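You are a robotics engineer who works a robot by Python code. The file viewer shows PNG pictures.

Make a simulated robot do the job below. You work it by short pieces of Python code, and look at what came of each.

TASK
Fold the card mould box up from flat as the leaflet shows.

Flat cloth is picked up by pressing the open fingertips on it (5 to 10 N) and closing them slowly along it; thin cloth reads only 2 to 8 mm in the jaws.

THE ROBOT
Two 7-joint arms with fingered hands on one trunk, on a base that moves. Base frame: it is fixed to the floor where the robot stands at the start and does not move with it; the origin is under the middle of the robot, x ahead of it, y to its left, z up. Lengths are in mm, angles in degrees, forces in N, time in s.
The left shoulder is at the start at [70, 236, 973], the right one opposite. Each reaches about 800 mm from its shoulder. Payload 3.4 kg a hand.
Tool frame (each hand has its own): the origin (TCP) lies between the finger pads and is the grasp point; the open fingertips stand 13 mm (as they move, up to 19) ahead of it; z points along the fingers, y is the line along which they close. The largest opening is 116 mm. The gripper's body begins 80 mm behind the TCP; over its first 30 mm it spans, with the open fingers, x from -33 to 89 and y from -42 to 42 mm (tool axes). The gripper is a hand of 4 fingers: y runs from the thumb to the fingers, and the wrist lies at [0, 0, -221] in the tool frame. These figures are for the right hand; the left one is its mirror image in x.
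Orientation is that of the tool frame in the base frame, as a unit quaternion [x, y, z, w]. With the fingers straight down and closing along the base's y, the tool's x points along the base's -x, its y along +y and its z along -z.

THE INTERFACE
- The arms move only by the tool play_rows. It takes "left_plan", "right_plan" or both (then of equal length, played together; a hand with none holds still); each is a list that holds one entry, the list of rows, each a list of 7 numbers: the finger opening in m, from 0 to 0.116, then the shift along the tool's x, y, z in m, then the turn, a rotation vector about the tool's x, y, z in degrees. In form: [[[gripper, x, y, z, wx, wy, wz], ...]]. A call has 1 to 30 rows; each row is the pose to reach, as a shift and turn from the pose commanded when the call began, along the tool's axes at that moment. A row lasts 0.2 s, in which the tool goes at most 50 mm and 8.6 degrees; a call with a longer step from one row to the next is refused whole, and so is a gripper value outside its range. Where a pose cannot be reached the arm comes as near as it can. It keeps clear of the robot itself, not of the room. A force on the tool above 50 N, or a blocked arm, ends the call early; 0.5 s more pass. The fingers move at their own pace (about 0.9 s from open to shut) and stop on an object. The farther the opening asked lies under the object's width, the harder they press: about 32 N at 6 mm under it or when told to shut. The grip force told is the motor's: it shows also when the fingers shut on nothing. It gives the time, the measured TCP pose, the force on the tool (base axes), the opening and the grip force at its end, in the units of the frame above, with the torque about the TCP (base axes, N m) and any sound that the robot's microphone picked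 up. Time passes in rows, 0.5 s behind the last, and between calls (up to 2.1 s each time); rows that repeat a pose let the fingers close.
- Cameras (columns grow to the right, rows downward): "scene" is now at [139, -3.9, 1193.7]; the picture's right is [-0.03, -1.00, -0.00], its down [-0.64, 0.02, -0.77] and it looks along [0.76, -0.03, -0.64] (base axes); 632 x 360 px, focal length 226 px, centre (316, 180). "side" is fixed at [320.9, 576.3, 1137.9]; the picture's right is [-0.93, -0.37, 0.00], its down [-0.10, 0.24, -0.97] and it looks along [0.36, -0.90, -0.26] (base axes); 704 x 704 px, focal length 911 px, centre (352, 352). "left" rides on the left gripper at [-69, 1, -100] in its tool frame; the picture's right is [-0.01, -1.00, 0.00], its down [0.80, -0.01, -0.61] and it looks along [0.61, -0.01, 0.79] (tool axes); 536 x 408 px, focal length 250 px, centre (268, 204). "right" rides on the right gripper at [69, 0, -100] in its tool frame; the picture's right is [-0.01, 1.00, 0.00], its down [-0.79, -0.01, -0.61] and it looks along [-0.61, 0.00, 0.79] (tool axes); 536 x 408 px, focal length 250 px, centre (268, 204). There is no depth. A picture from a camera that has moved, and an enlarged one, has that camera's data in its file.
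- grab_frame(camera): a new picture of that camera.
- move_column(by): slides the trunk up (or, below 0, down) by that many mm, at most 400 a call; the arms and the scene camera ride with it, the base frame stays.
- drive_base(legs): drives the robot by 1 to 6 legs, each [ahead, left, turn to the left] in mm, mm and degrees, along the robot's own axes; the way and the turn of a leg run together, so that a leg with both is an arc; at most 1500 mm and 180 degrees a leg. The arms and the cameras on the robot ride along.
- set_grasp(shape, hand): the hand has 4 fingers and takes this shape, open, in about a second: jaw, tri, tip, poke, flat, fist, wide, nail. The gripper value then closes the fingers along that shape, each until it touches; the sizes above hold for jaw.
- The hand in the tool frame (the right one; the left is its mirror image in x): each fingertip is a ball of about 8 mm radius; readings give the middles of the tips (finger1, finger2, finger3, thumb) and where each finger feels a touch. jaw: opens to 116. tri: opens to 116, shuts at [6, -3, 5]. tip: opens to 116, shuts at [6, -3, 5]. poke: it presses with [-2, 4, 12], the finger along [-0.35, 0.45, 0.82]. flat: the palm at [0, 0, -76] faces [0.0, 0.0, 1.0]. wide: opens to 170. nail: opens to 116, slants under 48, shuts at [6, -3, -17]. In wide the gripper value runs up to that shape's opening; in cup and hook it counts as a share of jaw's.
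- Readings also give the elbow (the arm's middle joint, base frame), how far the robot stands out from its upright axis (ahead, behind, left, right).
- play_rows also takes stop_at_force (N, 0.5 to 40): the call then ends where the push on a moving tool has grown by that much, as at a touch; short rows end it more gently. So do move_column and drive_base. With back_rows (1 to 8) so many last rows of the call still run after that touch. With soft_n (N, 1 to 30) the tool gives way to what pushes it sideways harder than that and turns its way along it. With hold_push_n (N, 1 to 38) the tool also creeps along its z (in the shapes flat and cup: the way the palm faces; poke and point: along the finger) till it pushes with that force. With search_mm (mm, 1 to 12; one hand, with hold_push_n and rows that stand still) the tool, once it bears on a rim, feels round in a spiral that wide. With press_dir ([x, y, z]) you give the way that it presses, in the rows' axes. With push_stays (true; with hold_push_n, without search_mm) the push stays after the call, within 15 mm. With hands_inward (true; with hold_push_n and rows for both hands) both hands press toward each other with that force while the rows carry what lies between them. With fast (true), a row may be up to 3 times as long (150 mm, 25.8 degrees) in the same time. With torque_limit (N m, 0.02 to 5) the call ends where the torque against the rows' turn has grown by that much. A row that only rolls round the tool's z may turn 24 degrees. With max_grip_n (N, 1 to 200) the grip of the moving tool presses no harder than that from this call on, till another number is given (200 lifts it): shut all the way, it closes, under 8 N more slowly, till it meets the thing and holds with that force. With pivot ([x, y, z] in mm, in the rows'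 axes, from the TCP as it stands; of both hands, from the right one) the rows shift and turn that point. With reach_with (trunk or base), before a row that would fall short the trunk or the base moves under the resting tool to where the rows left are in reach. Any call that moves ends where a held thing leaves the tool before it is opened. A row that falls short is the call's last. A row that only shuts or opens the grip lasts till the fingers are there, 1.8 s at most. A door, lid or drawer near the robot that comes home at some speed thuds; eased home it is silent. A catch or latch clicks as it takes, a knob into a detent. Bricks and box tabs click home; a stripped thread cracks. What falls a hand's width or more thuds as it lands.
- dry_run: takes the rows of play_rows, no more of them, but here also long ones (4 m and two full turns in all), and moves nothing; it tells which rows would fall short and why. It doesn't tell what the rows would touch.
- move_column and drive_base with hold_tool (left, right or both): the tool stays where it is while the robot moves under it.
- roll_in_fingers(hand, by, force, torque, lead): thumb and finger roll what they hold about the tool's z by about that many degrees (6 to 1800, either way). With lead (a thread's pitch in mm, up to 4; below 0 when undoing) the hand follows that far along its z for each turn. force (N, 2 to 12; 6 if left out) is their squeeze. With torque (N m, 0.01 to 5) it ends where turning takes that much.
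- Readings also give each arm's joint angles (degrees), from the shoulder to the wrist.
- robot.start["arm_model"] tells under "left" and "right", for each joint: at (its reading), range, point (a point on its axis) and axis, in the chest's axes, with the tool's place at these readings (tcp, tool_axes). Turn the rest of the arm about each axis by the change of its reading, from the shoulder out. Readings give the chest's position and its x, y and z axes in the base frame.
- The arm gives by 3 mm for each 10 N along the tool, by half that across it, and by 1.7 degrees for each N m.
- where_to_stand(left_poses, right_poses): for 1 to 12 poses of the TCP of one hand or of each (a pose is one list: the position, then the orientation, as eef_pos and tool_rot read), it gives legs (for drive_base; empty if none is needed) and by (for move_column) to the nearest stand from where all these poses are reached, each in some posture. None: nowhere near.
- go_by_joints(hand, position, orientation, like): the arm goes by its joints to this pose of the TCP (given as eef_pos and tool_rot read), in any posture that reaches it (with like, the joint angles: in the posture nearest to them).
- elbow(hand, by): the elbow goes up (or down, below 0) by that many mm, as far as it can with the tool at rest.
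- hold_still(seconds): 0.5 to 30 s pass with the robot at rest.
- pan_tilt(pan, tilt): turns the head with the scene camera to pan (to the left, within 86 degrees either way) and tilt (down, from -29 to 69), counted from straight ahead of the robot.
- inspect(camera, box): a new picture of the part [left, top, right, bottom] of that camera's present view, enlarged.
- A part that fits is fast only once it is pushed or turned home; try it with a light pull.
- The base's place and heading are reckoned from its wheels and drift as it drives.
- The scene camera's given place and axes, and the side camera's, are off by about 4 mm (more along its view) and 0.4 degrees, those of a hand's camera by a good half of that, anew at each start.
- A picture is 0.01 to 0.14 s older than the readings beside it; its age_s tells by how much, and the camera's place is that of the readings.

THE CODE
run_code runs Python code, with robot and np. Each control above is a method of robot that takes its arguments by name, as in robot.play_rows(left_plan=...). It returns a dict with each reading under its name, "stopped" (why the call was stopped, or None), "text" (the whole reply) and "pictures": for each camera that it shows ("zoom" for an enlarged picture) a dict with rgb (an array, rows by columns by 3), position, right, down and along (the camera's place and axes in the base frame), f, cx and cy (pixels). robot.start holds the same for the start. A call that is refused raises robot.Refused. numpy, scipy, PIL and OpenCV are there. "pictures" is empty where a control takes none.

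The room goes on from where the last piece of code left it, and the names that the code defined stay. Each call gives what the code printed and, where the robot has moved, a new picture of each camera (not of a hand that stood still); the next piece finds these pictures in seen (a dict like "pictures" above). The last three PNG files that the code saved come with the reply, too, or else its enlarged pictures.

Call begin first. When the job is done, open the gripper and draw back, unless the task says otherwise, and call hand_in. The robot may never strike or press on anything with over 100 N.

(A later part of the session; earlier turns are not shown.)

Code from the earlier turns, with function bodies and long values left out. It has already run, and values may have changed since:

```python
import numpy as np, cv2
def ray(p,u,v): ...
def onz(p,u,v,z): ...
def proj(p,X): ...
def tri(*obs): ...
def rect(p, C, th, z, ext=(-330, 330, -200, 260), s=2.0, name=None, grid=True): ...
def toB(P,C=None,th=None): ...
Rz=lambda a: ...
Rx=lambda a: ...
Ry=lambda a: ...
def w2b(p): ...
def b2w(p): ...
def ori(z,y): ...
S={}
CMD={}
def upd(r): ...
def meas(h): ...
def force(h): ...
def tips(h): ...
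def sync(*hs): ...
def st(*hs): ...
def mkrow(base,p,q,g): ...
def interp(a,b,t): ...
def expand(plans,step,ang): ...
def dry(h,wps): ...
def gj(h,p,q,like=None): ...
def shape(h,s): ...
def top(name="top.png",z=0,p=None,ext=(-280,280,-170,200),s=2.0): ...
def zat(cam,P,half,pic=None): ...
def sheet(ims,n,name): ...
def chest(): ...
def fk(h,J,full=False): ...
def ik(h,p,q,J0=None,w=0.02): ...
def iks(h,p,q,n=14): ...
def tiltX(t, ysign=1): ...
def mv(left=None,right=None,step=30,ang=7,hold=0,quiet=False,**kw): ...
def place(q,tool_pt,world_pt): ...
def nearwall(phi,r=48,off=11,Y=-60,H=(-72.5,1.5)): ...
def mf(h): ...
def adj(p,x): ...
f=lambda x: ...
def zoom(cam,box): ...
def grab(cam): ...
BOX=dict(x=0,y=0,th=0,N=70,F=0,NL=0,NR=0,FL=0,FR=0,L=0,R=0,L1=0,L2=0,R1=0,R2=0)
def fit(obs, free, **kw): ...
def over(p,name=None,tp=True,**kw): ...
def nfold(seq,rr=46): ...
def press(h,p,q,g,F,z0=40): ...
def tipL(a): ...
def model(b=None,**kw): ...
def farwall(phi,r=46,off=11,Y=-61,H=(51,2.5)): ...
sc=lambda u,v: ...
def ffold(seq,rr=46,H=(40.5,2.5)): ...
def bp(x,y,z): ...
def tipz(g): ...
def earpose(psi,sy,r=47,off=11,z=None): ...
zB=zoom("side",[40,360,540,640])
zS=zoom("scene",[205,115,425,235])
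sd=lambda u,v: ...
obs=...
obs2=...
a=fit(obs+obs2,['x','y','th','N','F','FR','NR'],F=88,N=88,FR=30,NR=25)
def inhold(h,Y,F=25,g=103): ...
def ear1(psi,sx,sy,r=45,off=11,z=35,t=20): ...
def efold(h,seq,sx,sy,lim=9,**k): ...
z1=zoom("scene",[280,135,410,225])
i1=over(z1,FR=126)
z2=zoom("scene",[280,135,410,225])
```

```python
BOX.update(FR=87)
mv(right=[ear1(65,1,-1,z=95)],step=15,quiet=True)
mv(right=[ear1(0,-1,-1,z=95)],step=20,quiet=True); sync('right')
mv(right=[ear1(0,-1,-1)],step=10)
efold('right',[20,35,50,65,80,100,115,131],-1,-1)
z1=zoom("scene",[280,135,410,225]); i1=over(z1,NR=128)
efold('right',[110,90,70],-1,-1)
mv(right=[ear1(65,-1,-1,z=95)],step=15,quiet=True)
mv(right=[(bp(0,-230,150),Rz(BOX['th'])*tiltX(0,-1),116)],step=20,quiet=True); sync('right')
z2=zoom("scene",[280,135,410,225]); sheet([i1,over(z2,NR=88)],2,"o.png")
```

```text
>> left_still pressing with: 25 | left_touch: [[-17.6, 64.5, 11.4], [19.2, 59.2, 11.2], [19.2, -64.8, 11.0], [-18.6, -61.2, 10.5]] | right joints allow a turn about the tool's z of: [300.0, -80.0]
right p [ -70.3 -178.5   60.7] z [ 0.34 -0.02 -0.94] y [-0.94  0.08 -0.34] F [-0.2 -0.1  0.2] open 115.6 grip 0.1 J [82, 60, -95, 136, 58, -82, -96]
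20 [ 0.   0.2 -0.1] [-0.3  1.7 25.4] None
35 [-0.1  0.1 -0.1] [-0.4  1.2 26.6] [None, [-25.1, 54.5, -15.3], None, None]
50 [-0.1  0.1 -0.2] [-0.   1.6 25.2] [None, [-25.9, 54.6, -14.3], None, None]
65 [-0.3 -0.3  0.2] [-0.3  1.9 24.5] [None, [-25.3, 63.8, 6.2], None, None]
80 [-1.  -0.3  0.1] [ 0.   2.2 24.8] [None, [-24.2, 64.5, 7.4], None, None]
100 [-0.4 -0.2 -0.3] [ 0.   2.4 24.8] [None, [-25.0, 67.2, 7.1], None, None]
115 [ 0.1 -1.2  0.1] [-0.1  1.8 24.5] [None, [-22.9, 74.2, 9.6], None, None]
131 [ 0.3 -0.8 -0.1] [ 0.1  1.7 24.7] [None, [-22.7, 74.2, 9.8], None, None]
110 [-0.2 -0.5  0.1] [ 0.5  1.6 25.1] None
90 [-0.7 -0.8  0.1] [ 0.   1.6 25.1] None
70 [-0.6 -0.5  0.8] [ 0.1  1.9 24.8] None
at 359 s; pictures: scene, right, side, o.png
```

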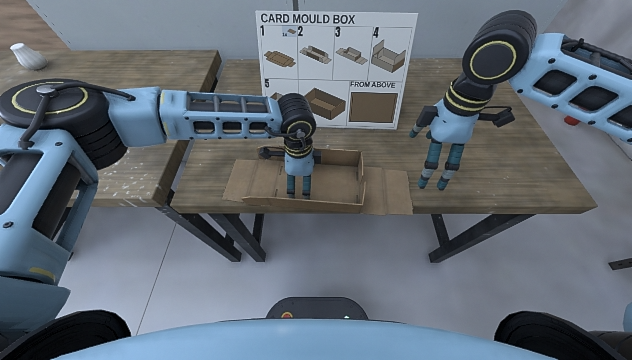

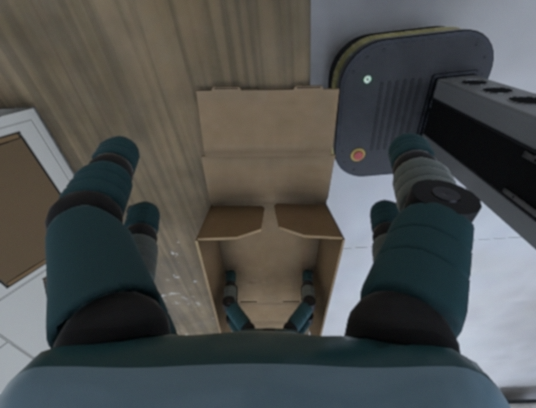

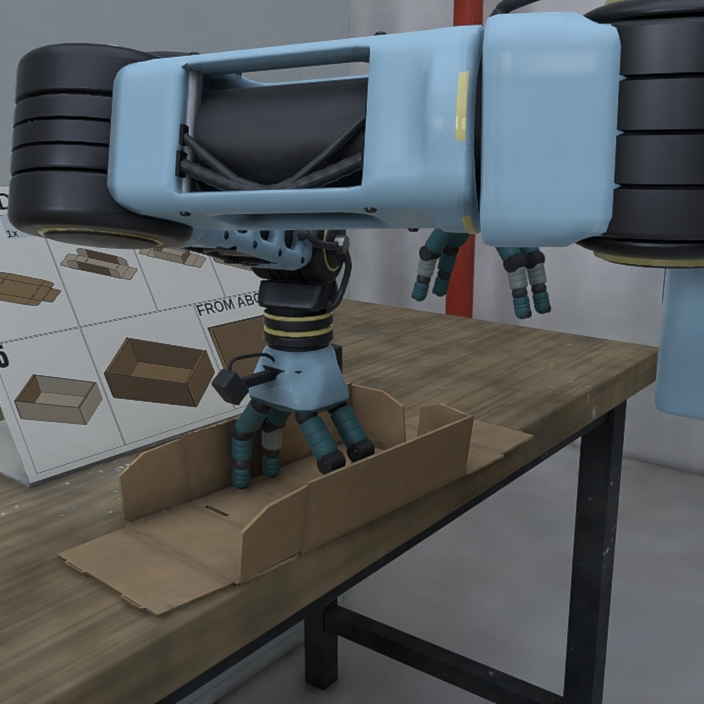

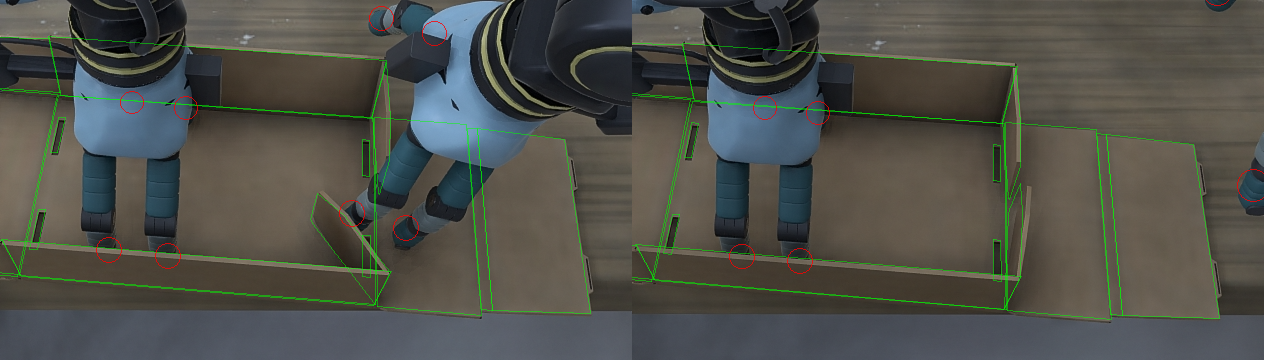

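```python
BOX.update(NR=84)
qB=Rz(BOX['th'])*tiltX(0,-1)
sync('left'); p=CMD['left'][0].copy()
mv(left=[([p[0],p[1],35],qB,103)],step=6,quiet=True); sync('left')
mv(left=[([p[0],p[1],40],qB,80),([p[0],p[1],120],qB,80),(bp(0,190,140),qB,116)],step=15,quiet=True); sync('left')
mv(right=[(bp(0,-40,140),qB,80)],step=20,hold=1,quiet=True); sync('right')
mv(right=[(bp(0,-40,40),qB,80)],step=12,quiet=True)
over(grab('right'),"o1.png",x=BOX['x']+5)
inhold('right',-40)
over(zoom("scene",[205,115,425,235]),"o2.png")
```

```text
STOPPED stopped in row 4 (left hand): the held thing left the tool; the commanded pose is now the measured one
STOPPED stopped in row 9 (right hand): the force on the tool changed by as much as was asked; the commanded pose now lies on the row's line, as far along as the tool got
  >> left_mean force: [-0.16, -0.01, -0.11] | right_mean force: [0.59, -0.93, 18.45] | right_still pressing with: 25 | right_touch: [[19.2, 64.3, 10.6], [-18.4, 59.6, 11.3], [-18.3, -64.8, 11.1], [18.7, -62.0, 11.2]] | right joints allow a turn about the tool's z of: [290.0, -70.0]
right p [-35.7 -44.4  14.3] z [ 0.  0. -1.] y [-1.    0.08  0.  ] F [ 1.6 -0.7 23.4] open 102.8 grip 0.1 J [79, 25, -94, 98, 78, -82, -101]
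at 375 s; pictures: scene, right, left, side, o1.png, o2.png
```

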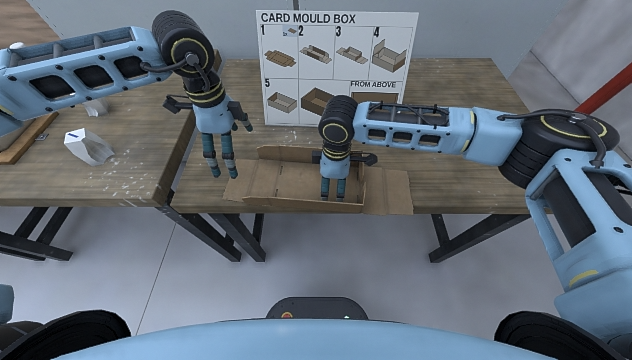

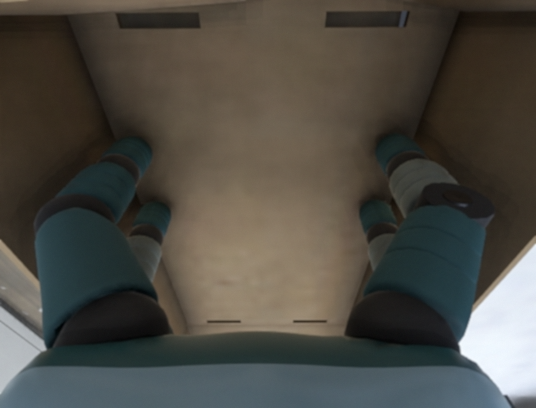

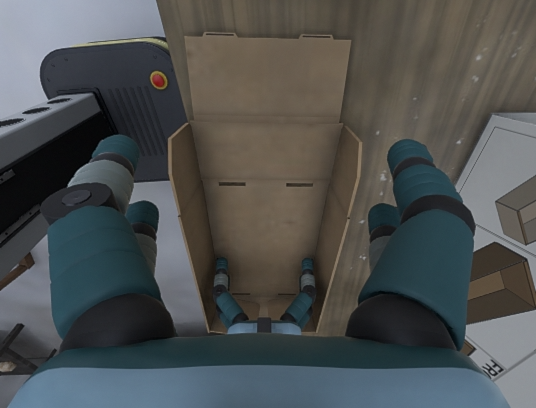

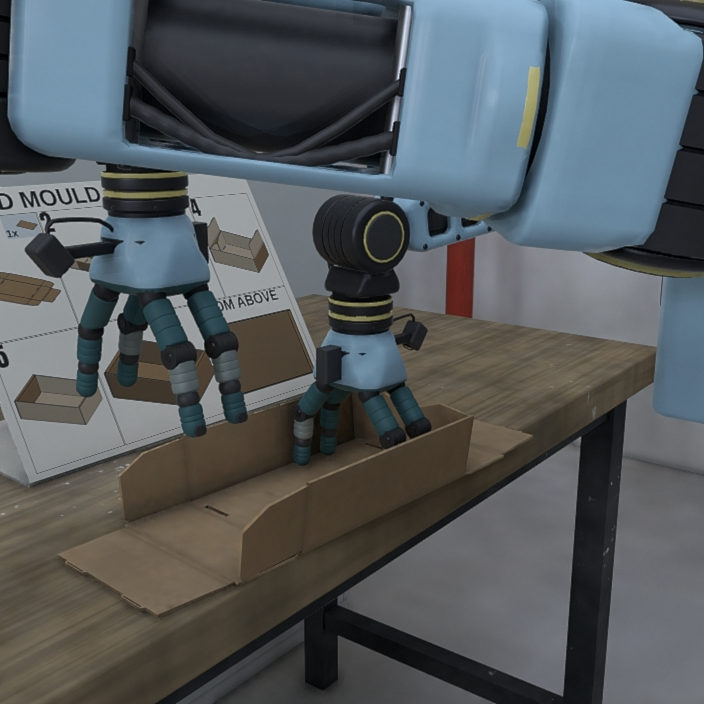

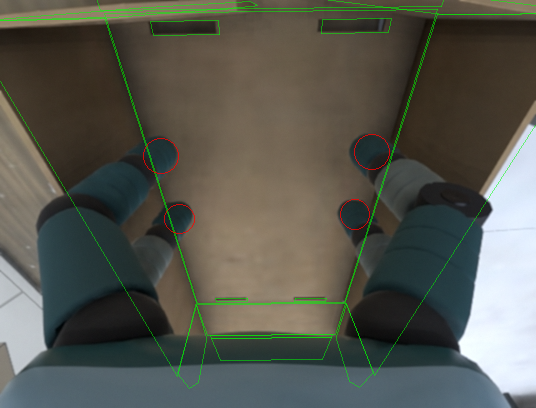

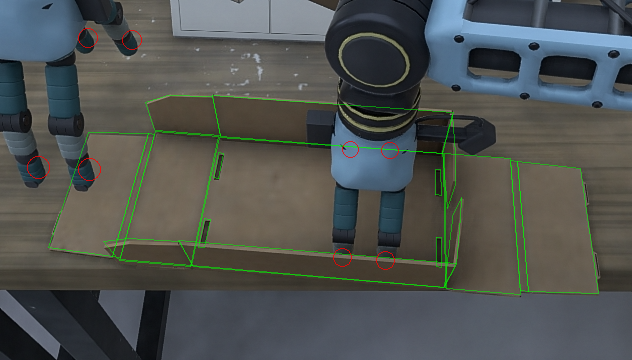

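```python
sync('left')
mv(left=[ear1(-15,1,1,z=95)],step=20,quiet=True); sync('left')
mv(left=[ear1(-15,1,1)],step=10)
ok=efold('left',[5,25,45,65,85,100,115,132],1,1)
z1=zoom("scene",[220,130,350,220]); i1=over(z1,FL=129)
efold('left',[110,90,70],1,1)
mv(left=[ear1(65,1,1,z=95)],step=15,quiet=True)
mv(left=[ear1(-15,-1,1,z=95)],step=20,quiet=True); sync('left')
z2=zoom("scene",[220,130,350,220]); sheet([i1,over(z2,FL=88)],2,"o.png")
```

```text
>> right_still pressing with: 25 | right_touch: [[20.0, 64.1, 11.7], [-17.6, 64.7, 10.5], [-18.5, -60.2, 10.4], [19.9, -65.4, 11.1]] | left joints allow a turn about the tool's z of: [210.0, -140.0]
left p [ 16.4 160.8  61.8] z [-0.34  0.03 -0.94] y [-0.94  0.08  0.34] F [ 0.8 -1.1 -0.8] open 115.4 grip 0.0 J [89, 27, -101, 70, -74, 95, 37]
5 [ 0.6 -0.4 24.7] [ 0.3 -0.3 -0.1] [None, None, [18.7, -53.0, -12.7], None]
25 [ 0.3 -0.7 24. ] [ 1.1 -0.5 -0.2] [None, None, [20.9, -60.3, 6.7], None]
45 [-0.6 -0.7 24.7] [ 1.4 -0.1  0.2] [None, None, [23.0, -60.8, 7.2], None]
65 [ 0.9 -1.3 25. ] [ 0.8 -0.2  0.1] [None, None, [23.3, -63.3, 7.9], None]
85 [ 0.3 -0.8 24. ] [ 0.9  0.3 -0.2] [None, None, [24.5, -65.5, 7.6], None]
100 [ 0.3 -0.7 24.4] [0.4 0.9 0.1] [None, None, [23.4, -69.6, 7.5], None]
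115 [ 0.3 -1.2 26.2] [-0.1  1.1  0. ] [None, None, [23.2, -73.9, 10.3], None]
132 [ 0.3 -1.7 25.5] [-0.3  1.2 -0.1] [None, None, [22.8, -73.3, 10.3], None]
110 [ 1.  -1.  24.1] [-0.   0.1 -0. ] None
90 [ 0.6 -0.5 25.2] [-0.   0.3  0. ] None
70 [-0.2 -0.3 24.1] [0.3 0.2 0.3] None
at 400 s; pictures: scene, left, side, o.png
```

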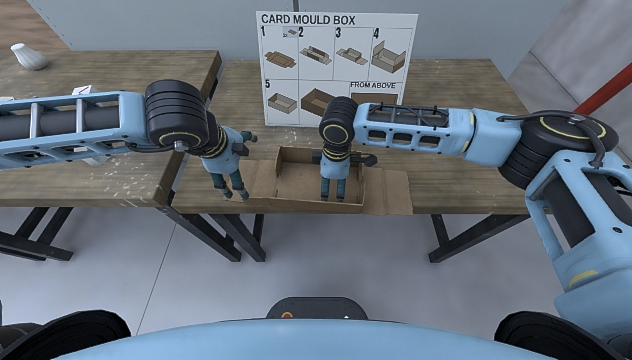

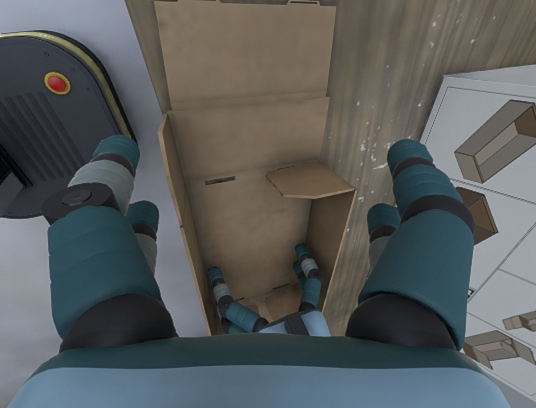

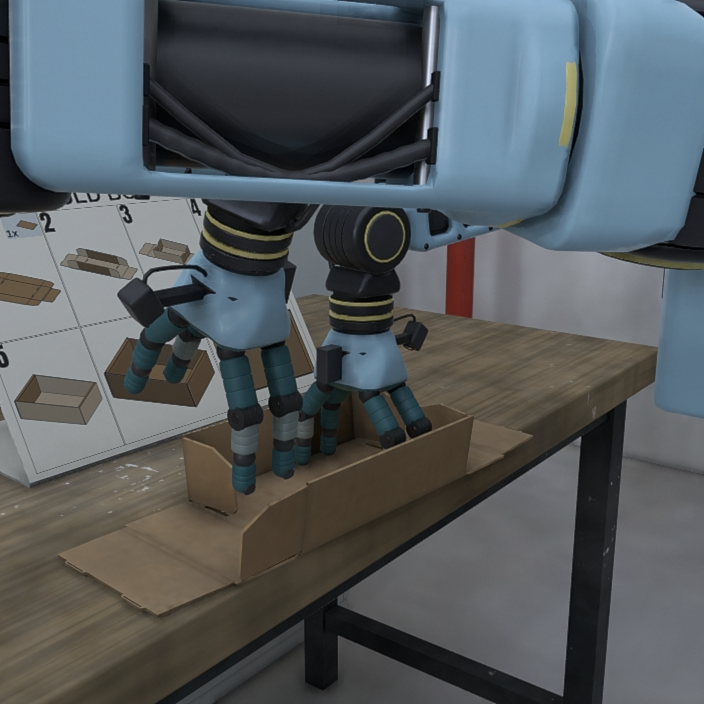

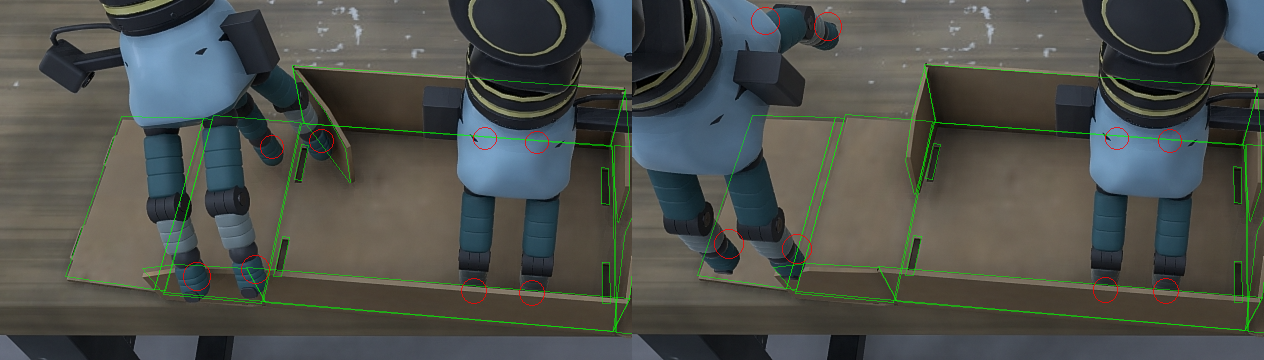

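```python
BOX.update(FL=89)
mv(left=[ear1(-20,-1,1,z=80),ear1(-20,-1,1)],step=10)
ok=efold('left',[5,25,45,65,85,100,115,133],-1,1)
z1=zoom("scene",[220,130,350,220]); i1=over(z1,NL=129)
efold('left',[110,90,70],-1,1)
mv(left=[ear1(65,-1,1,z=95)],step=15,quiet=True)
mv(left=[(bp(0,210,150),qB,116)],step=20,quiet=True); sync('left')
z2=zoom("scene",[220,130,350,220]); sheet([i1,over(z2,NL=88)],2,"o.png")
```

```text
>> right_still pressing with: 25 | right_touch: [[19.7, 64.5, 11.4], [-16.9, 63.7, 11.0], [-17.1, -63.6, 11.1], [19.6, -62.7, 11.1]] | left joints allow a turn about the tool's z of: [260.0, -100.0]
left p [-58.5 167.   61.7] z [ 0.34 -0.02 -0.94] y [-0.94  0.08 -0.34] F [-0.5  1.1 -0.2] open 115.4 grip 0.0 J [94, 57, -108, 133, -118, 73, 76]
5 [ 0.7 -1.3 26.5] [-0.5 -0.5 -0.1] [None, [19.7, 53.3, -14.0], None, None]
25 [ 0.1 -1.  26.6] [-1.1  0.1 -0. ] [None, [21.3, 60.5, 6.2], None, None]
45 [ 0.2 -0.7 26.2] [-1.1  0.  -0.2] [None, [23.3, 60.3, 5.9], None, None]
65 [ 0.1 -1.6 26.5] [-1.2  0.6 -0.2] [None, [24.5, 61.7, 7.0], None, None]
85 [ 0.2 -2.1 26.5] [-0.3  0.3  0. ] [None, [24.9, 64.5, 6.9], None, None]
100 [ 0.1 -1.8 26.4] [-0.2  0.8  0.1] [None, [24.9, 68.1, 7.9], None, None]
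115 [-0.1 -1.2 26.8] [0.1 0.7 0.1] [None, [22.9, 72.9, 10.1], None, None]
133 [-0.3 -1.2 26.8] [0.1 0.8 0.3] [None, [22.6, 74.6, 9.5], None, None]
110 [ 0.2 -1.6 26.4] [-0.1  0.5  0.3] None
90 [ 0.3 -1.7 26. ] [-0.2  0.2  0.2] None
70 [ 0.7 -1.1 26.3] [-0.3  0.4 -0.1] None
at 420 s; pictures: scene, left, side, o.png
```

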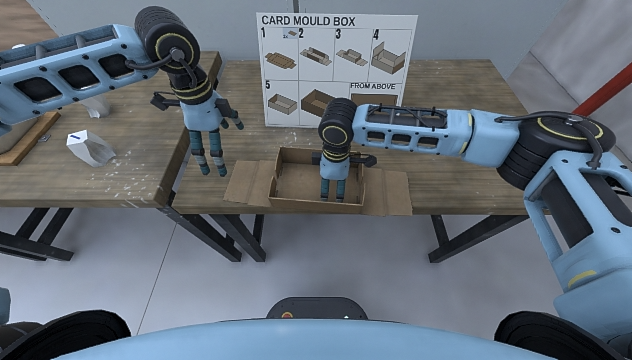

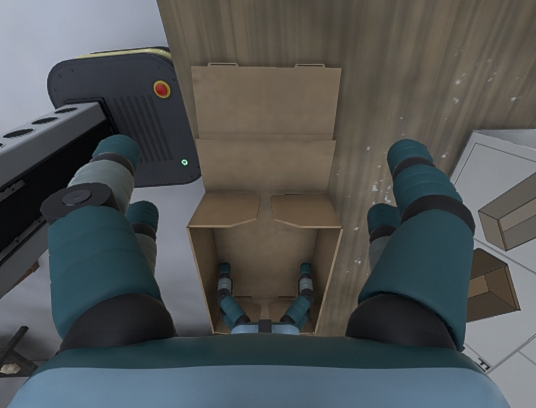

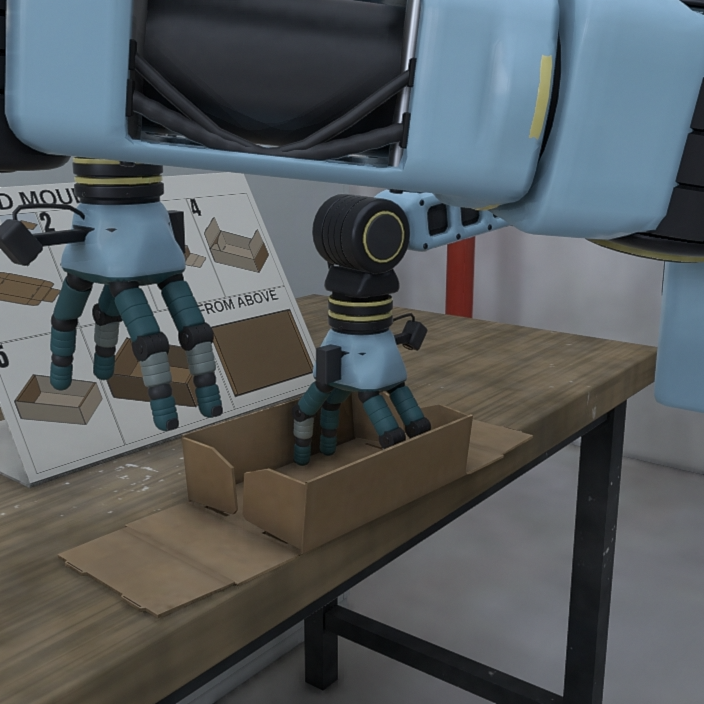

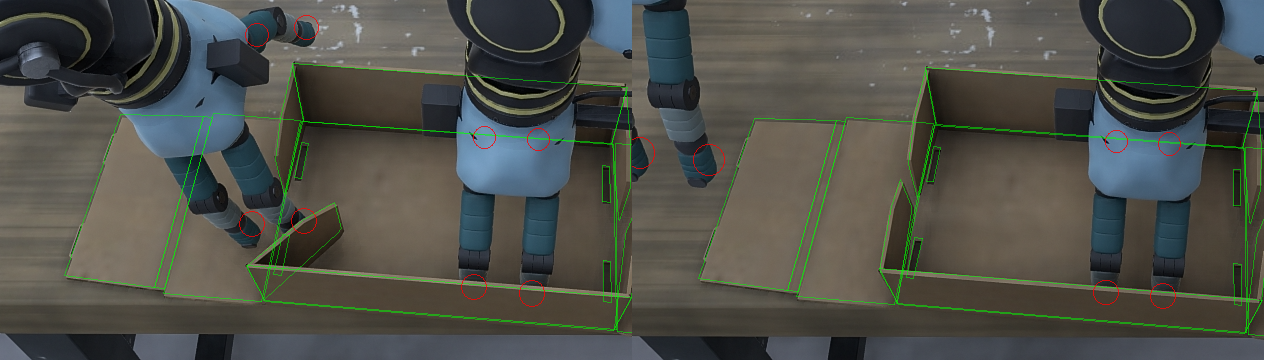

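```python
BOX.update(NL=88)
sync('right'); p=CMD['right'][0].copy()
mv(right=[([p[0],p[1],33],qB,103)],step=6,quiet=True); sync('right')
mv(right=[(bp(0,-40,24),qB,100),(bp(0,0,24),qB,100)],step=8,quiet=True); sync('right'); st('right')
q0B=tiltX(0,-1)
# near fingers push the near wall: wall inner face 71.3 (+2 by its lean), finger outer 66.5
mv(right=[(np.array([-58+5-6.5,-4,24]),q0B,100)],step=2,ang=1,hold=1)
mv(right=[(np.array([-58+5,-4,24]),q0B,100)],step=3,quiet=True)
zB=zoom("side",[40,380,560,660]); zS=zoom("scene",[205,125,425,245])
over(zB,"o1.png",x=-58,th=0,y=-3); over(zS,"o2.png",x=-58,th=0,y=-3)
```

```text
!! lag right 10.296115772464917
right p [-31.7  -3.8  23.6] z [ 0.  0. -1.] y [-1.    0.09 -0.  ] F [-0.1  0.5  0.7] open 100.5 grip 0.1 J [78, 18, -93, 92, 78, -84, -99]
  >> right joints allow a turn about the tool's z of: [290.0, -70.0]
right p [-60.7  -3.1  24.6] z [-0.  0. -1.] y [-1.  0.  0.] F [-0.9 -0.4 -0.3] open 100.5 grip 0.1 J [78, 19, -94, 99, 78, -84, -99]
at 427 s; pictures: scene, right, side, o1.png, o2.png
```

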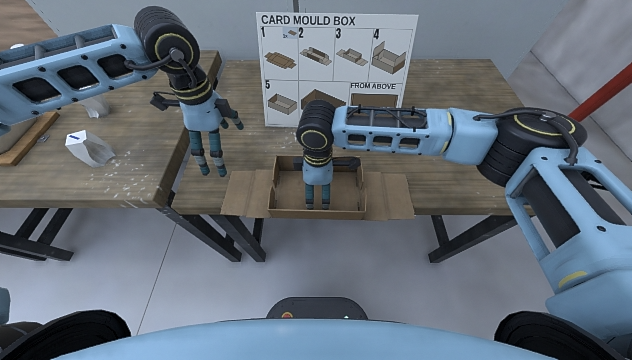

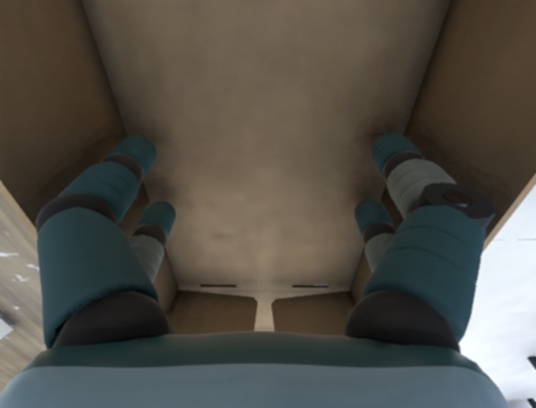

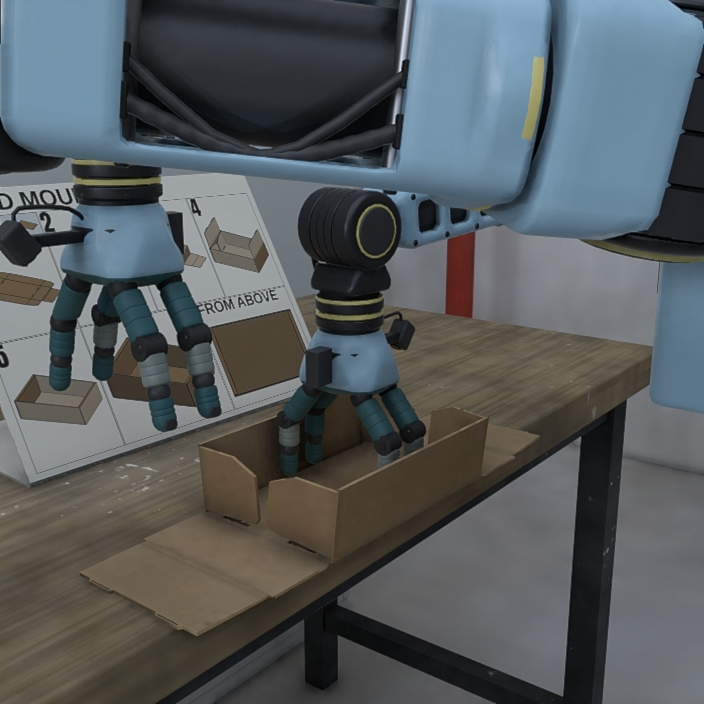

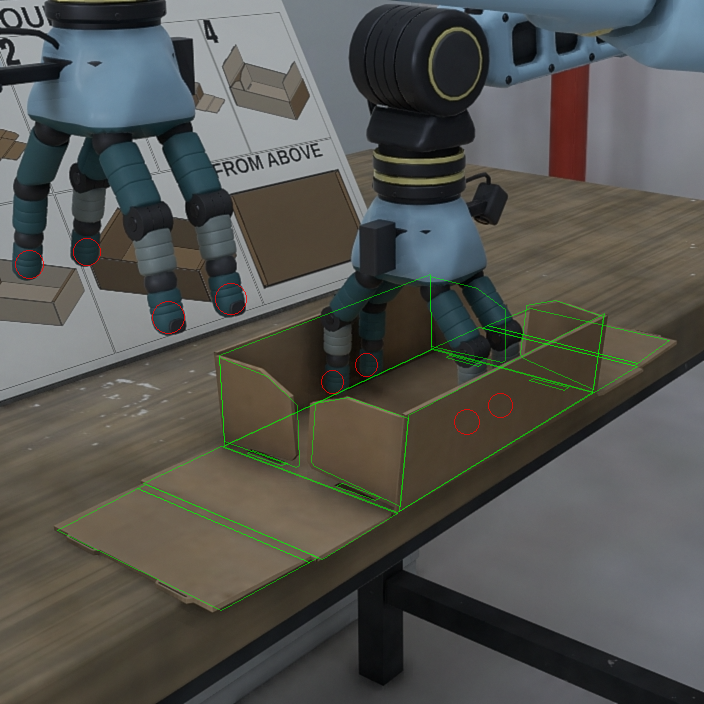

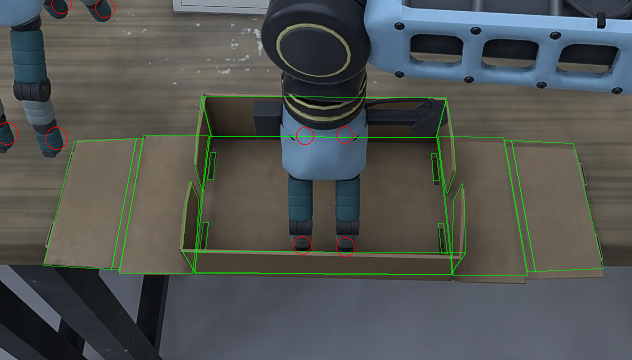

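```python
BOX.update(x=-59.5,y=-3,th=-0.9)
inhold('right',-35,F=14,g=98)
def hook(X,phi,sy,r=112,off=10,dz=0):
    a=np.radians(phi); u=r*np.cos(a)+off*np.sin(a); z=1.3+r*np.sin(a)-off*np.cos(a)+dz
    q=Rz(BOX['th'])*tiltX(36,-1)
    return (bp(X,sy*(114+u),z)-q.apply([19*sy,29,-13.5]),q,48)
shape('left','nail'); sync('left')
mv(left=[hook(-90,0,1,dz=70)],step=20,hold=2,quiet=True); sync('left')
mv(left=[hook(-88,0,1,dz=-3)],step=10,quiet=True); sync('left')
mv(left=[hook(-57,0,1,dz=-3)],step=3,stop_at_force=4); print(tips('left'))
zoom("side",[20,380,320,680]);
```

```text
STOPPED stopped in row 8 (right hand): the force on the tool changed by as much as was asked; the commanded pose now lies on the row's line, as far along as the tool got
  >> left_mean force: [-0.05, -0.1, 0.08] | right_mean force: [-0.29, -0.81, 11.21] | right_still pressing with: 14 | right_touch: [[18.0, 60.1, 10.2], [-19.2, 62.6, 11.1], [-19.6, -61.4, 11.2], [17.7, -62.8, 11.6]] | right joints allow a turn about the tool's z of: [290.0, -70.0]
right p [-53.7 -40.1  15.9] z [ 0. -0. -1.] y [-1.    0.02 -0.  ] F [ 0.8 -1.9 14.3] open 97.4 grip 0.1 J [78, 25, -95, 101, 77, -82, -101]
  >> left hand out of reach, approached as far as the arm can: row 5 (row 5: joint 4 at its end (1 is at the shoulder); short by 3.0 mm and 1.0 degrees) | right_still pressing with: 14 | right_touch: [[18.5, 57.5, 13.1], [-18.7, 56.9, 13.0], [-19.1, -58.4, 12.8], [17.5, -58.0, 13.5]] | left joints allow a turn about the tool's z of: [240.0, -100.0]
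left p [-79.6 230.1  91.4] z [ 0.42 -0.01 -0.91] y [-0.91  0.04 -0.42] F [ 0.1  0.  -0.4] open 69.5 grip 6.3 J [92, 78, -104, 144, -123, 73, 70]
Traceback (most recent call last):
  File "code59", line 9, in <module>
    mv(left=[hook(-90,0,1,dz=70)],step=20,hold=2,quiet=True); sync('left')
    ~~^^^^^^^^^^^^^^^^^^^^^^^^^^^^^^^^^^^^^^^^^^^^^^^^^^^^^^
  File "code12", line 20, in mv
    st(*rows); raise RuntimeError('fell short')
               ^^^^^^^^^^^^^^^^^^^^^^^^^^^^^^^^
RuntimeError: fell short
at 435 s; pictures: scene, right, left, side
```

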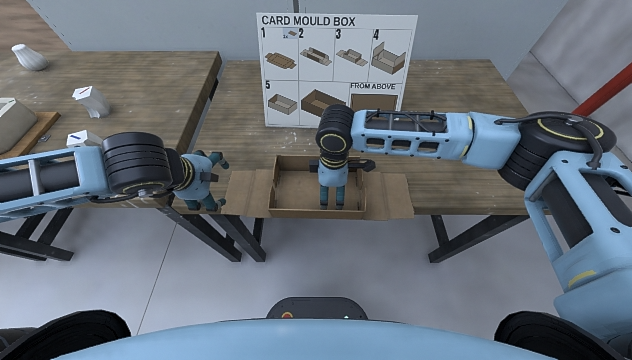

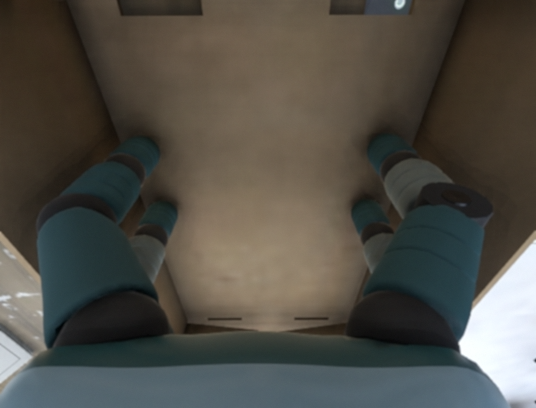

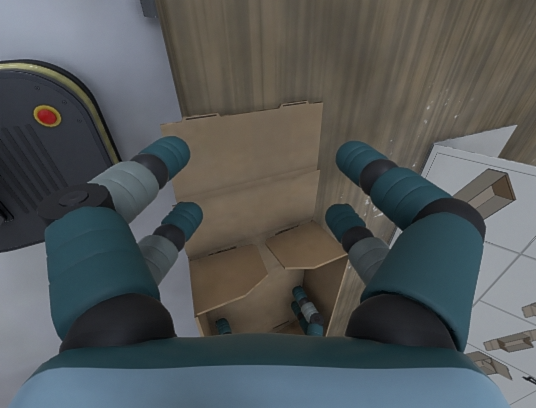

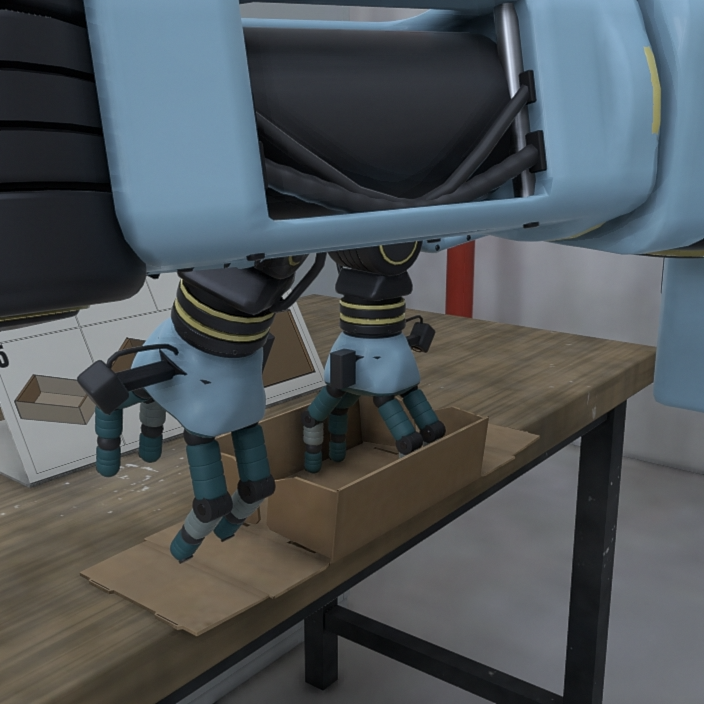

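```python
print(S['chest position'],S['trunk travel left (down, up)']); P,Q,pts=fk('left',S['left_joint angles'],True); print(np.array(pts))
c0=list(S['chest position'])
for dzc in (0,60,120,160):
    S['chest position']=[c0[0],c0[1],c0[2]+dzc]; out=[]
    for w in (hook(-90,0,1,dz=60),hook(-88,0,1,dz=-3),hook(-57,38,1)):
        J,e,c=ik('left',w[0],w[1],S['left_joint angles'],w=0.05); out.append((int(J[3]),round(e,1)))
    J,e,c=ik('right',*meas('right'),S['right_joint angles'],w=0.05)
    print(dzc,out,J.round(0),round(e,1))
S['chest position']=c0
```

```text
[216.6, -25.1, 1138.8] [-646.0, 294.0]
[[-404.97  170.76  339.22]
 [-405.18  237.66  339.15]
 [-387.76  317.79  339.81]
 [-319.64  498.91  335.24]
 [-255.83  422.18  318.25]
 [-174.94  234.1   291.88]
 [-151.6   233.59  242.08]]
0 [(143, np.float64(33.8)), (143, np.float64(7.2)), (143, np.float64(13.1))] [  79.   25.  -96.  101.   78.  -82. -102.] 0.0
60 [(143, np.float64(7.0)), (132, np.float64(20.5)), (140, np.float64(0.2))] [  72.   23.  -98.   95.   72.  -77. -103.] 0.0
120 [(133, np.float64(20.4)), (121, np.float64(14.8)), (130, np.float64(10.6))] [  66.   20. -100.   87.   67.  -71. -106.] 0.0
160 [(126, np.float64(16.7)), (112, np.float64(10.7)), (123, np.float64(18.3))] [  61.   17. -101.   80.   65.  -67. -108.] 0.0
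at 435 s; pictures: none, as the robot has not moved
```

```python
r=upd(robot.move_column(by=130,hold_tool="both")); print(r['stopped'],[l for l in r['text'].split('\n') if 'press' in l or 'stop' in l]); sync('left'); st()
dry('left',[hook(-90,0,1,dz=60),hook(-88,0,1,dz=-3),hook(-57,0,1,dz=-3),hook(-57,20,1),hook(-57,38,1)])
for w in (hook(-90,0,1,dz=60),hook(-88,0,1,dz=-3),hook(-57,38,1)): iks('left',w[0],w[1],8)
```

```text
the held thing left the tool; the commanded pose is now the measured one ['right_still pressing with: 14', 'stopped: the held thing left the tool; the commanded pose is now the measured one']
left p [-79.7 229.9  90.7] z [ 0.42 -0.01 -0.91] y [-0.91  0.04 -0.42] F [-1.2 -0.8  1.4] open 67.4 grip 0.0 J [91, 77, -104, 144, -125, 73, 70]
right p [-77.8 -59.7 106.8] z [ 0.06 -0.04 -1.  ] y [-1.   -0.04 -0.06] F [-3.  -1.3  1.7] open 98.6 grip 0.0 J [86, 30, -90, 115, 83, -92, -98]
left hand would fall short: row 1, 2, 5 (row 1: joint 4 at its end (1 is at the shoulder); short by 45.0 mm and 11.0 degrees; the last pose is in reach with the trunk moved by 50.0 mm; with reach_with the robot looks for a place from which the rows are in reach)
left fingertips at the last pose, as now bent (base frame): [[632.0, 115.0, 843.0], [620.0, 79.0, 844.0], [686.0, 60.0, 892.0], [696.0, 97.0, 892.0]]
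left [  19.   79.  -64.  143.    9.  -63. -100.] 4.5 elbow [-367.  500.  276.]
at 436 s; pictures: scene, right, side
```

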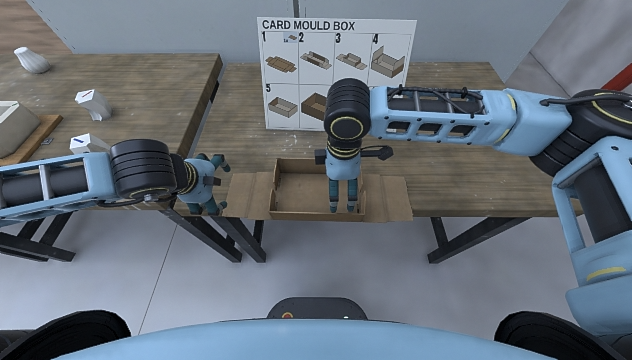

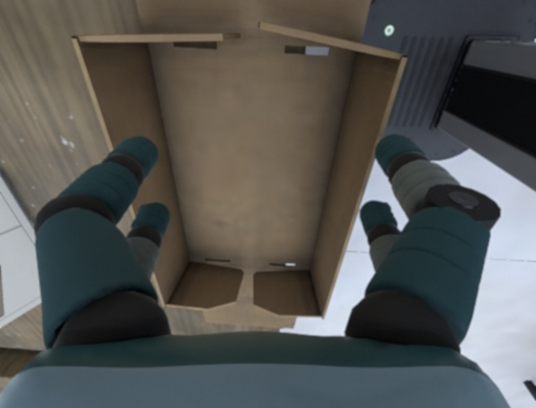

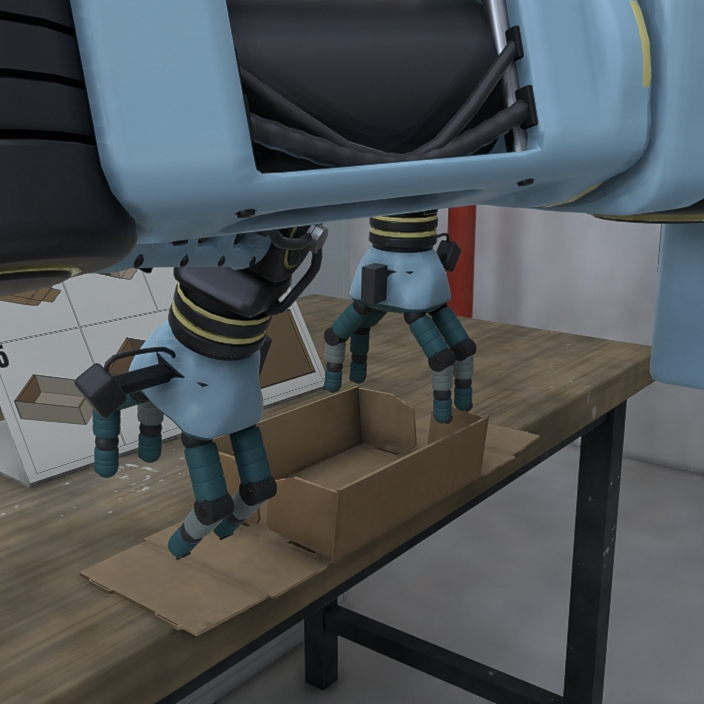

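```python
sync(); print(S['chest position'])
mv(right=[(CMD['right'][0]+[10,0,20],Rz(-1)*tiltX(0,-1),98)],step=10); sync()
dzc=1138.8+130-S['chest position'][2]
r=upd(robot.move_column(by=float(dzc))); print(r['stopped']); sync(); st()
zB=zoom("side",[40,380,560,660]); zS=zoom("scene",[215,135,415,245])
over(zB,"o1.png"); over(zS,"o2.png")
```

```text
[218.5, -26.8, 1145.5]
  >> right joints allow a turn about the tool's z of: [270.0, -70.0]
right p [-68.8 -62.6 131.8] z [-0.01 -0.01 -1.  ] y [-1.    0.01  0.01] F [-0.6  0.7  0. ] open 97.1 grip 0.1 J [88, 31, -86, 111, 89, -94, -100]
None
left p [-78.1 230.5 214.2] z [ 0.42 -0.01 -0.91] y [-0.91  0.04 -0.42] F [-0.2 -0.3  0.1] open 67.4 grip 0.1 J [92, 77, -104, 144, -124, 73, 70]
right p [-69.9 -62.9 255.3] z [-0.   -0.01 -1.  ] y [-1.    0.01  0.  ] F [-0.5 -0.2 -1.2] open 97.1 grip 0.1 J [88, 31, -86, 111, 90, -94, -99]
at 439 s; pictures: scene, right, left, side, o1.png, o2.png
```

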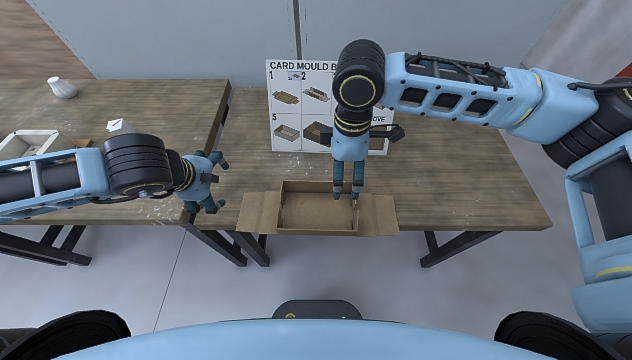

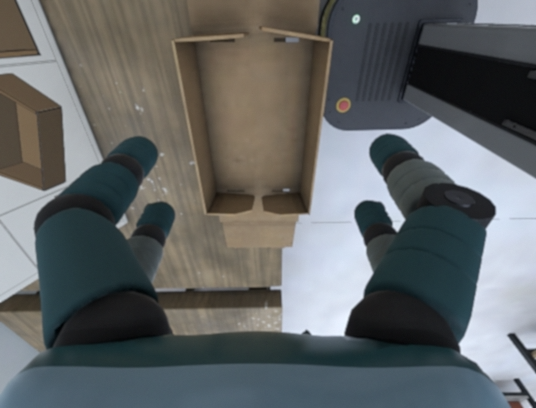

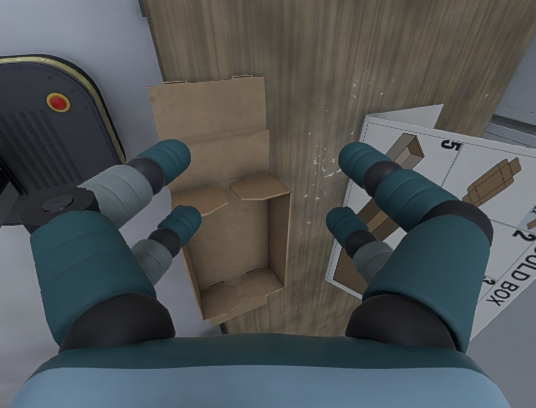

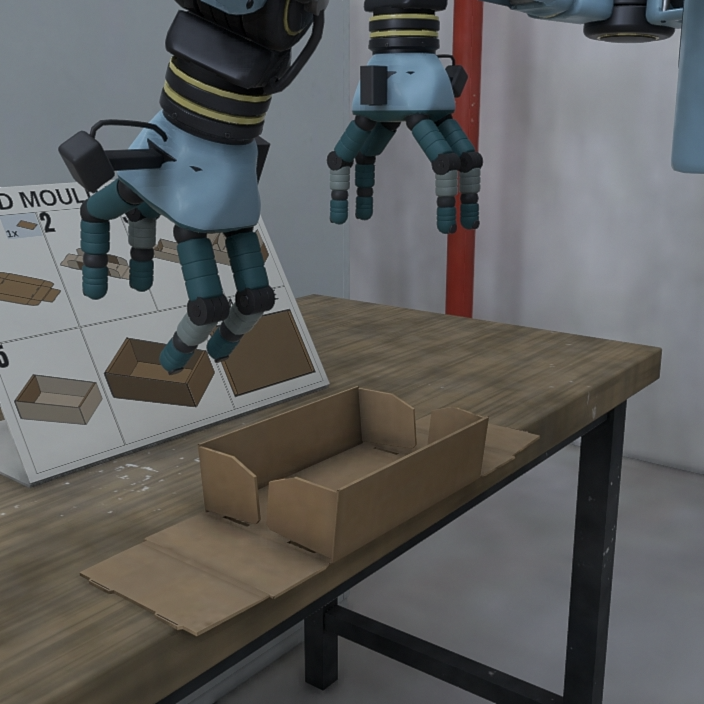

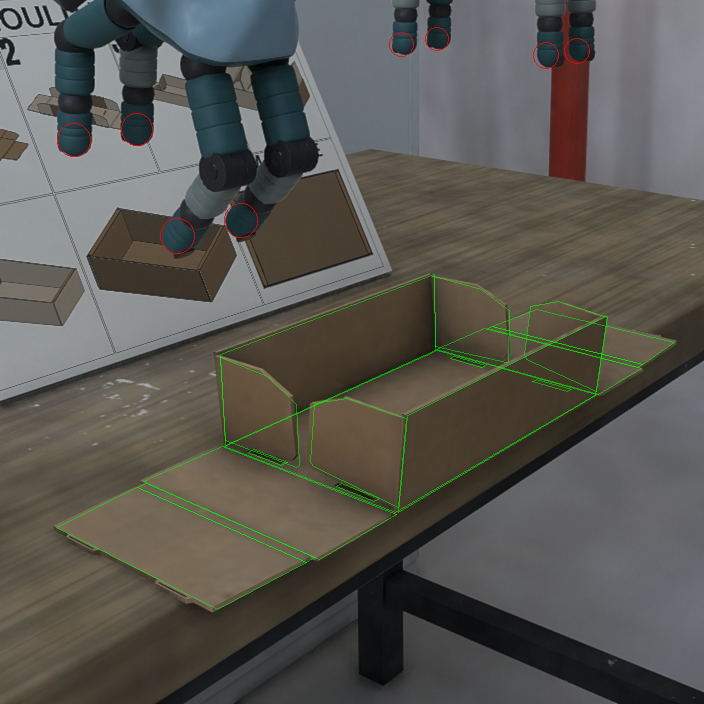

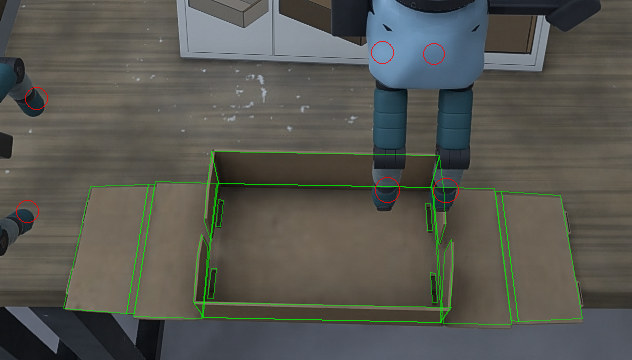

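```python
dry('left',[hook(-85,0,1,dz=70),hook(-88,0,1,dz=-3),hook(-57,0,1,dz=-3),hook(-57,20,1),hook(-57,38,1)])
for w in (hook(-90,0,1,dz=60),hook(-88,0,1,dz=-3),hook(-57,38,1)): iks('left',w[0],w[1],10); print()
for w in (hook(-90,0,-1,dz=60),hook(-88,0,-1,dz=-3),hook(-57,38,-1)): iks('right',w[0],w[1],10); print()
```

```text
left hand would fall short: row 1, 2, 3, 4, 5 (row 1: joint 5 at its end (1 is at the shoulder); short by 40.0 mm and 3.0 degrees; another posture of the arm reaches the last pose; with reach_with the robot looks for a place from which the rows are in reach)
left fingertips at the last pose, as now bent (base frame): [[630.0, 115.0, 844.0], [618.0, 79.0, 844.0], [684.0, 60.0, 893.0], [694.0, 97.0, 893.0]]
left [ 14.  73. -68. 134.  -0. -59. -97.] 2.1 elbow [-367.  491.  363.]
left [-36. -11.   5. 134.   2. -61. 166.] 8.1 elbow [-539.  189.  231.]

left [ 11.  65. -70. 121.  -8. -54. -95.] 0.7 elbow [-366.  474.  328.]
left [-35. -11.   7. 121.   4. -50. 164.] 6.4 elbow [-532.  186.  227.]

left [  24.   67.  -71.  131.    6.  -63. -101.] 1.7 elbow [-341.  480.  349.]
left [-29. -11.   1. 131.  -3. -66. 170.] 8.0 elbow [-507.  185.  216.]

right [ 11.  74. -66. 135.  -2. -60. -94.] 2.2 elbow [-370. -491.  371.]
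right [-38. -11.   6. 135.   3. -60. 167.] 8.6 elbow [-546. -185.  237.]

right [  9.  66. -69. 122.  -9. -54. -92.] 0.7 elbow [-369. -474.  334.]
right [-36. -12.   8. 122.   4. -49. 164.] 6.7 elbow [-537. -182.  232.]

right [ 21.  69. -69. 132.   5. -63. -99.] 1.9 elbow [-347. -481.  356.]
right [-31. -12.   3. 132.  -3. -65. 170.] 8.4 elbow [-514. -182.  220.]
at 439 s; pictures: scene, side
```

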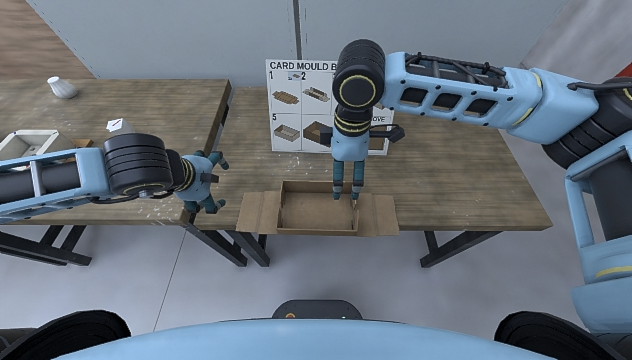

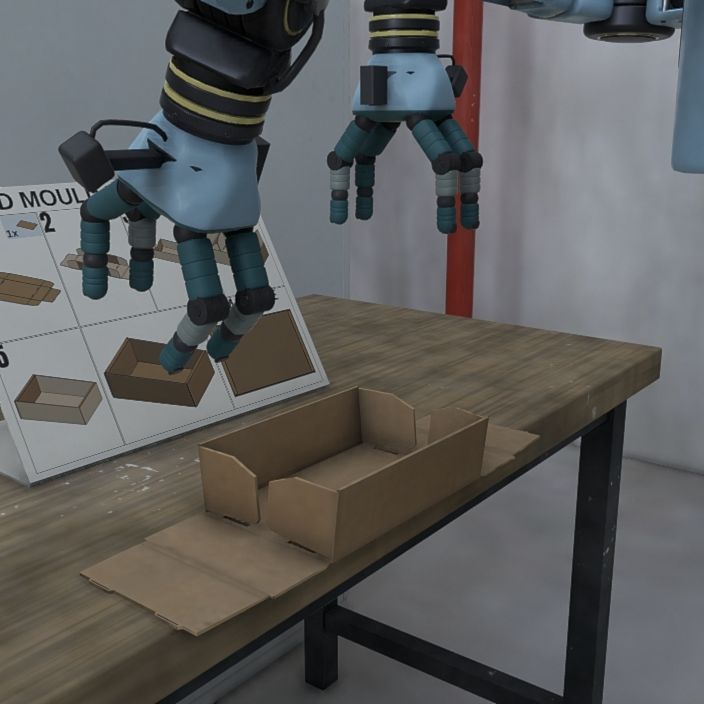

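```python
mv(right=[([-70,-230,240],None,98)],step=25,quiet=True); sync()
qh=Rz(BOX['th'])*tiltX(18,-1); ph=np.array([-70,235,200.])
J,e,c=ik('left',ph,qh,[40,70,-75,130,30,-70,-100],w=0.03); print(J,e)
gj('left',ph,qh,like=J)
dry('left',[hook(-80,0,1,dz=70),hook(-88,0,1,dz=-3),hook(-57,0,1,dz=-3),hook(-57,20,1),hook(-57,38,1)])
```

```text
[  57.41   72.19  -69.5   135.54   59.83  -80.66 -118.05] 0.05221598972251183
left p [-69.5 235.7 199. ] z [ 0.31 -0.01 -0.95] y [-0.95  0.01 -0.31] F [-0.5 -0.8 -0.5] open 67.4 grip 0.0 J [56, 73, -67, 136, 60, -81, -118]
every row is in reach
left fingertips at the last pose, as now bent (base frame): [[630.0, 114.0, 844.0], [618.0, 78.0, 844.0], [684.0, 59.0, 893.0], [695.0, 95.0, 893.0]]
at 446 s; pictures: scene, right, left, side
```

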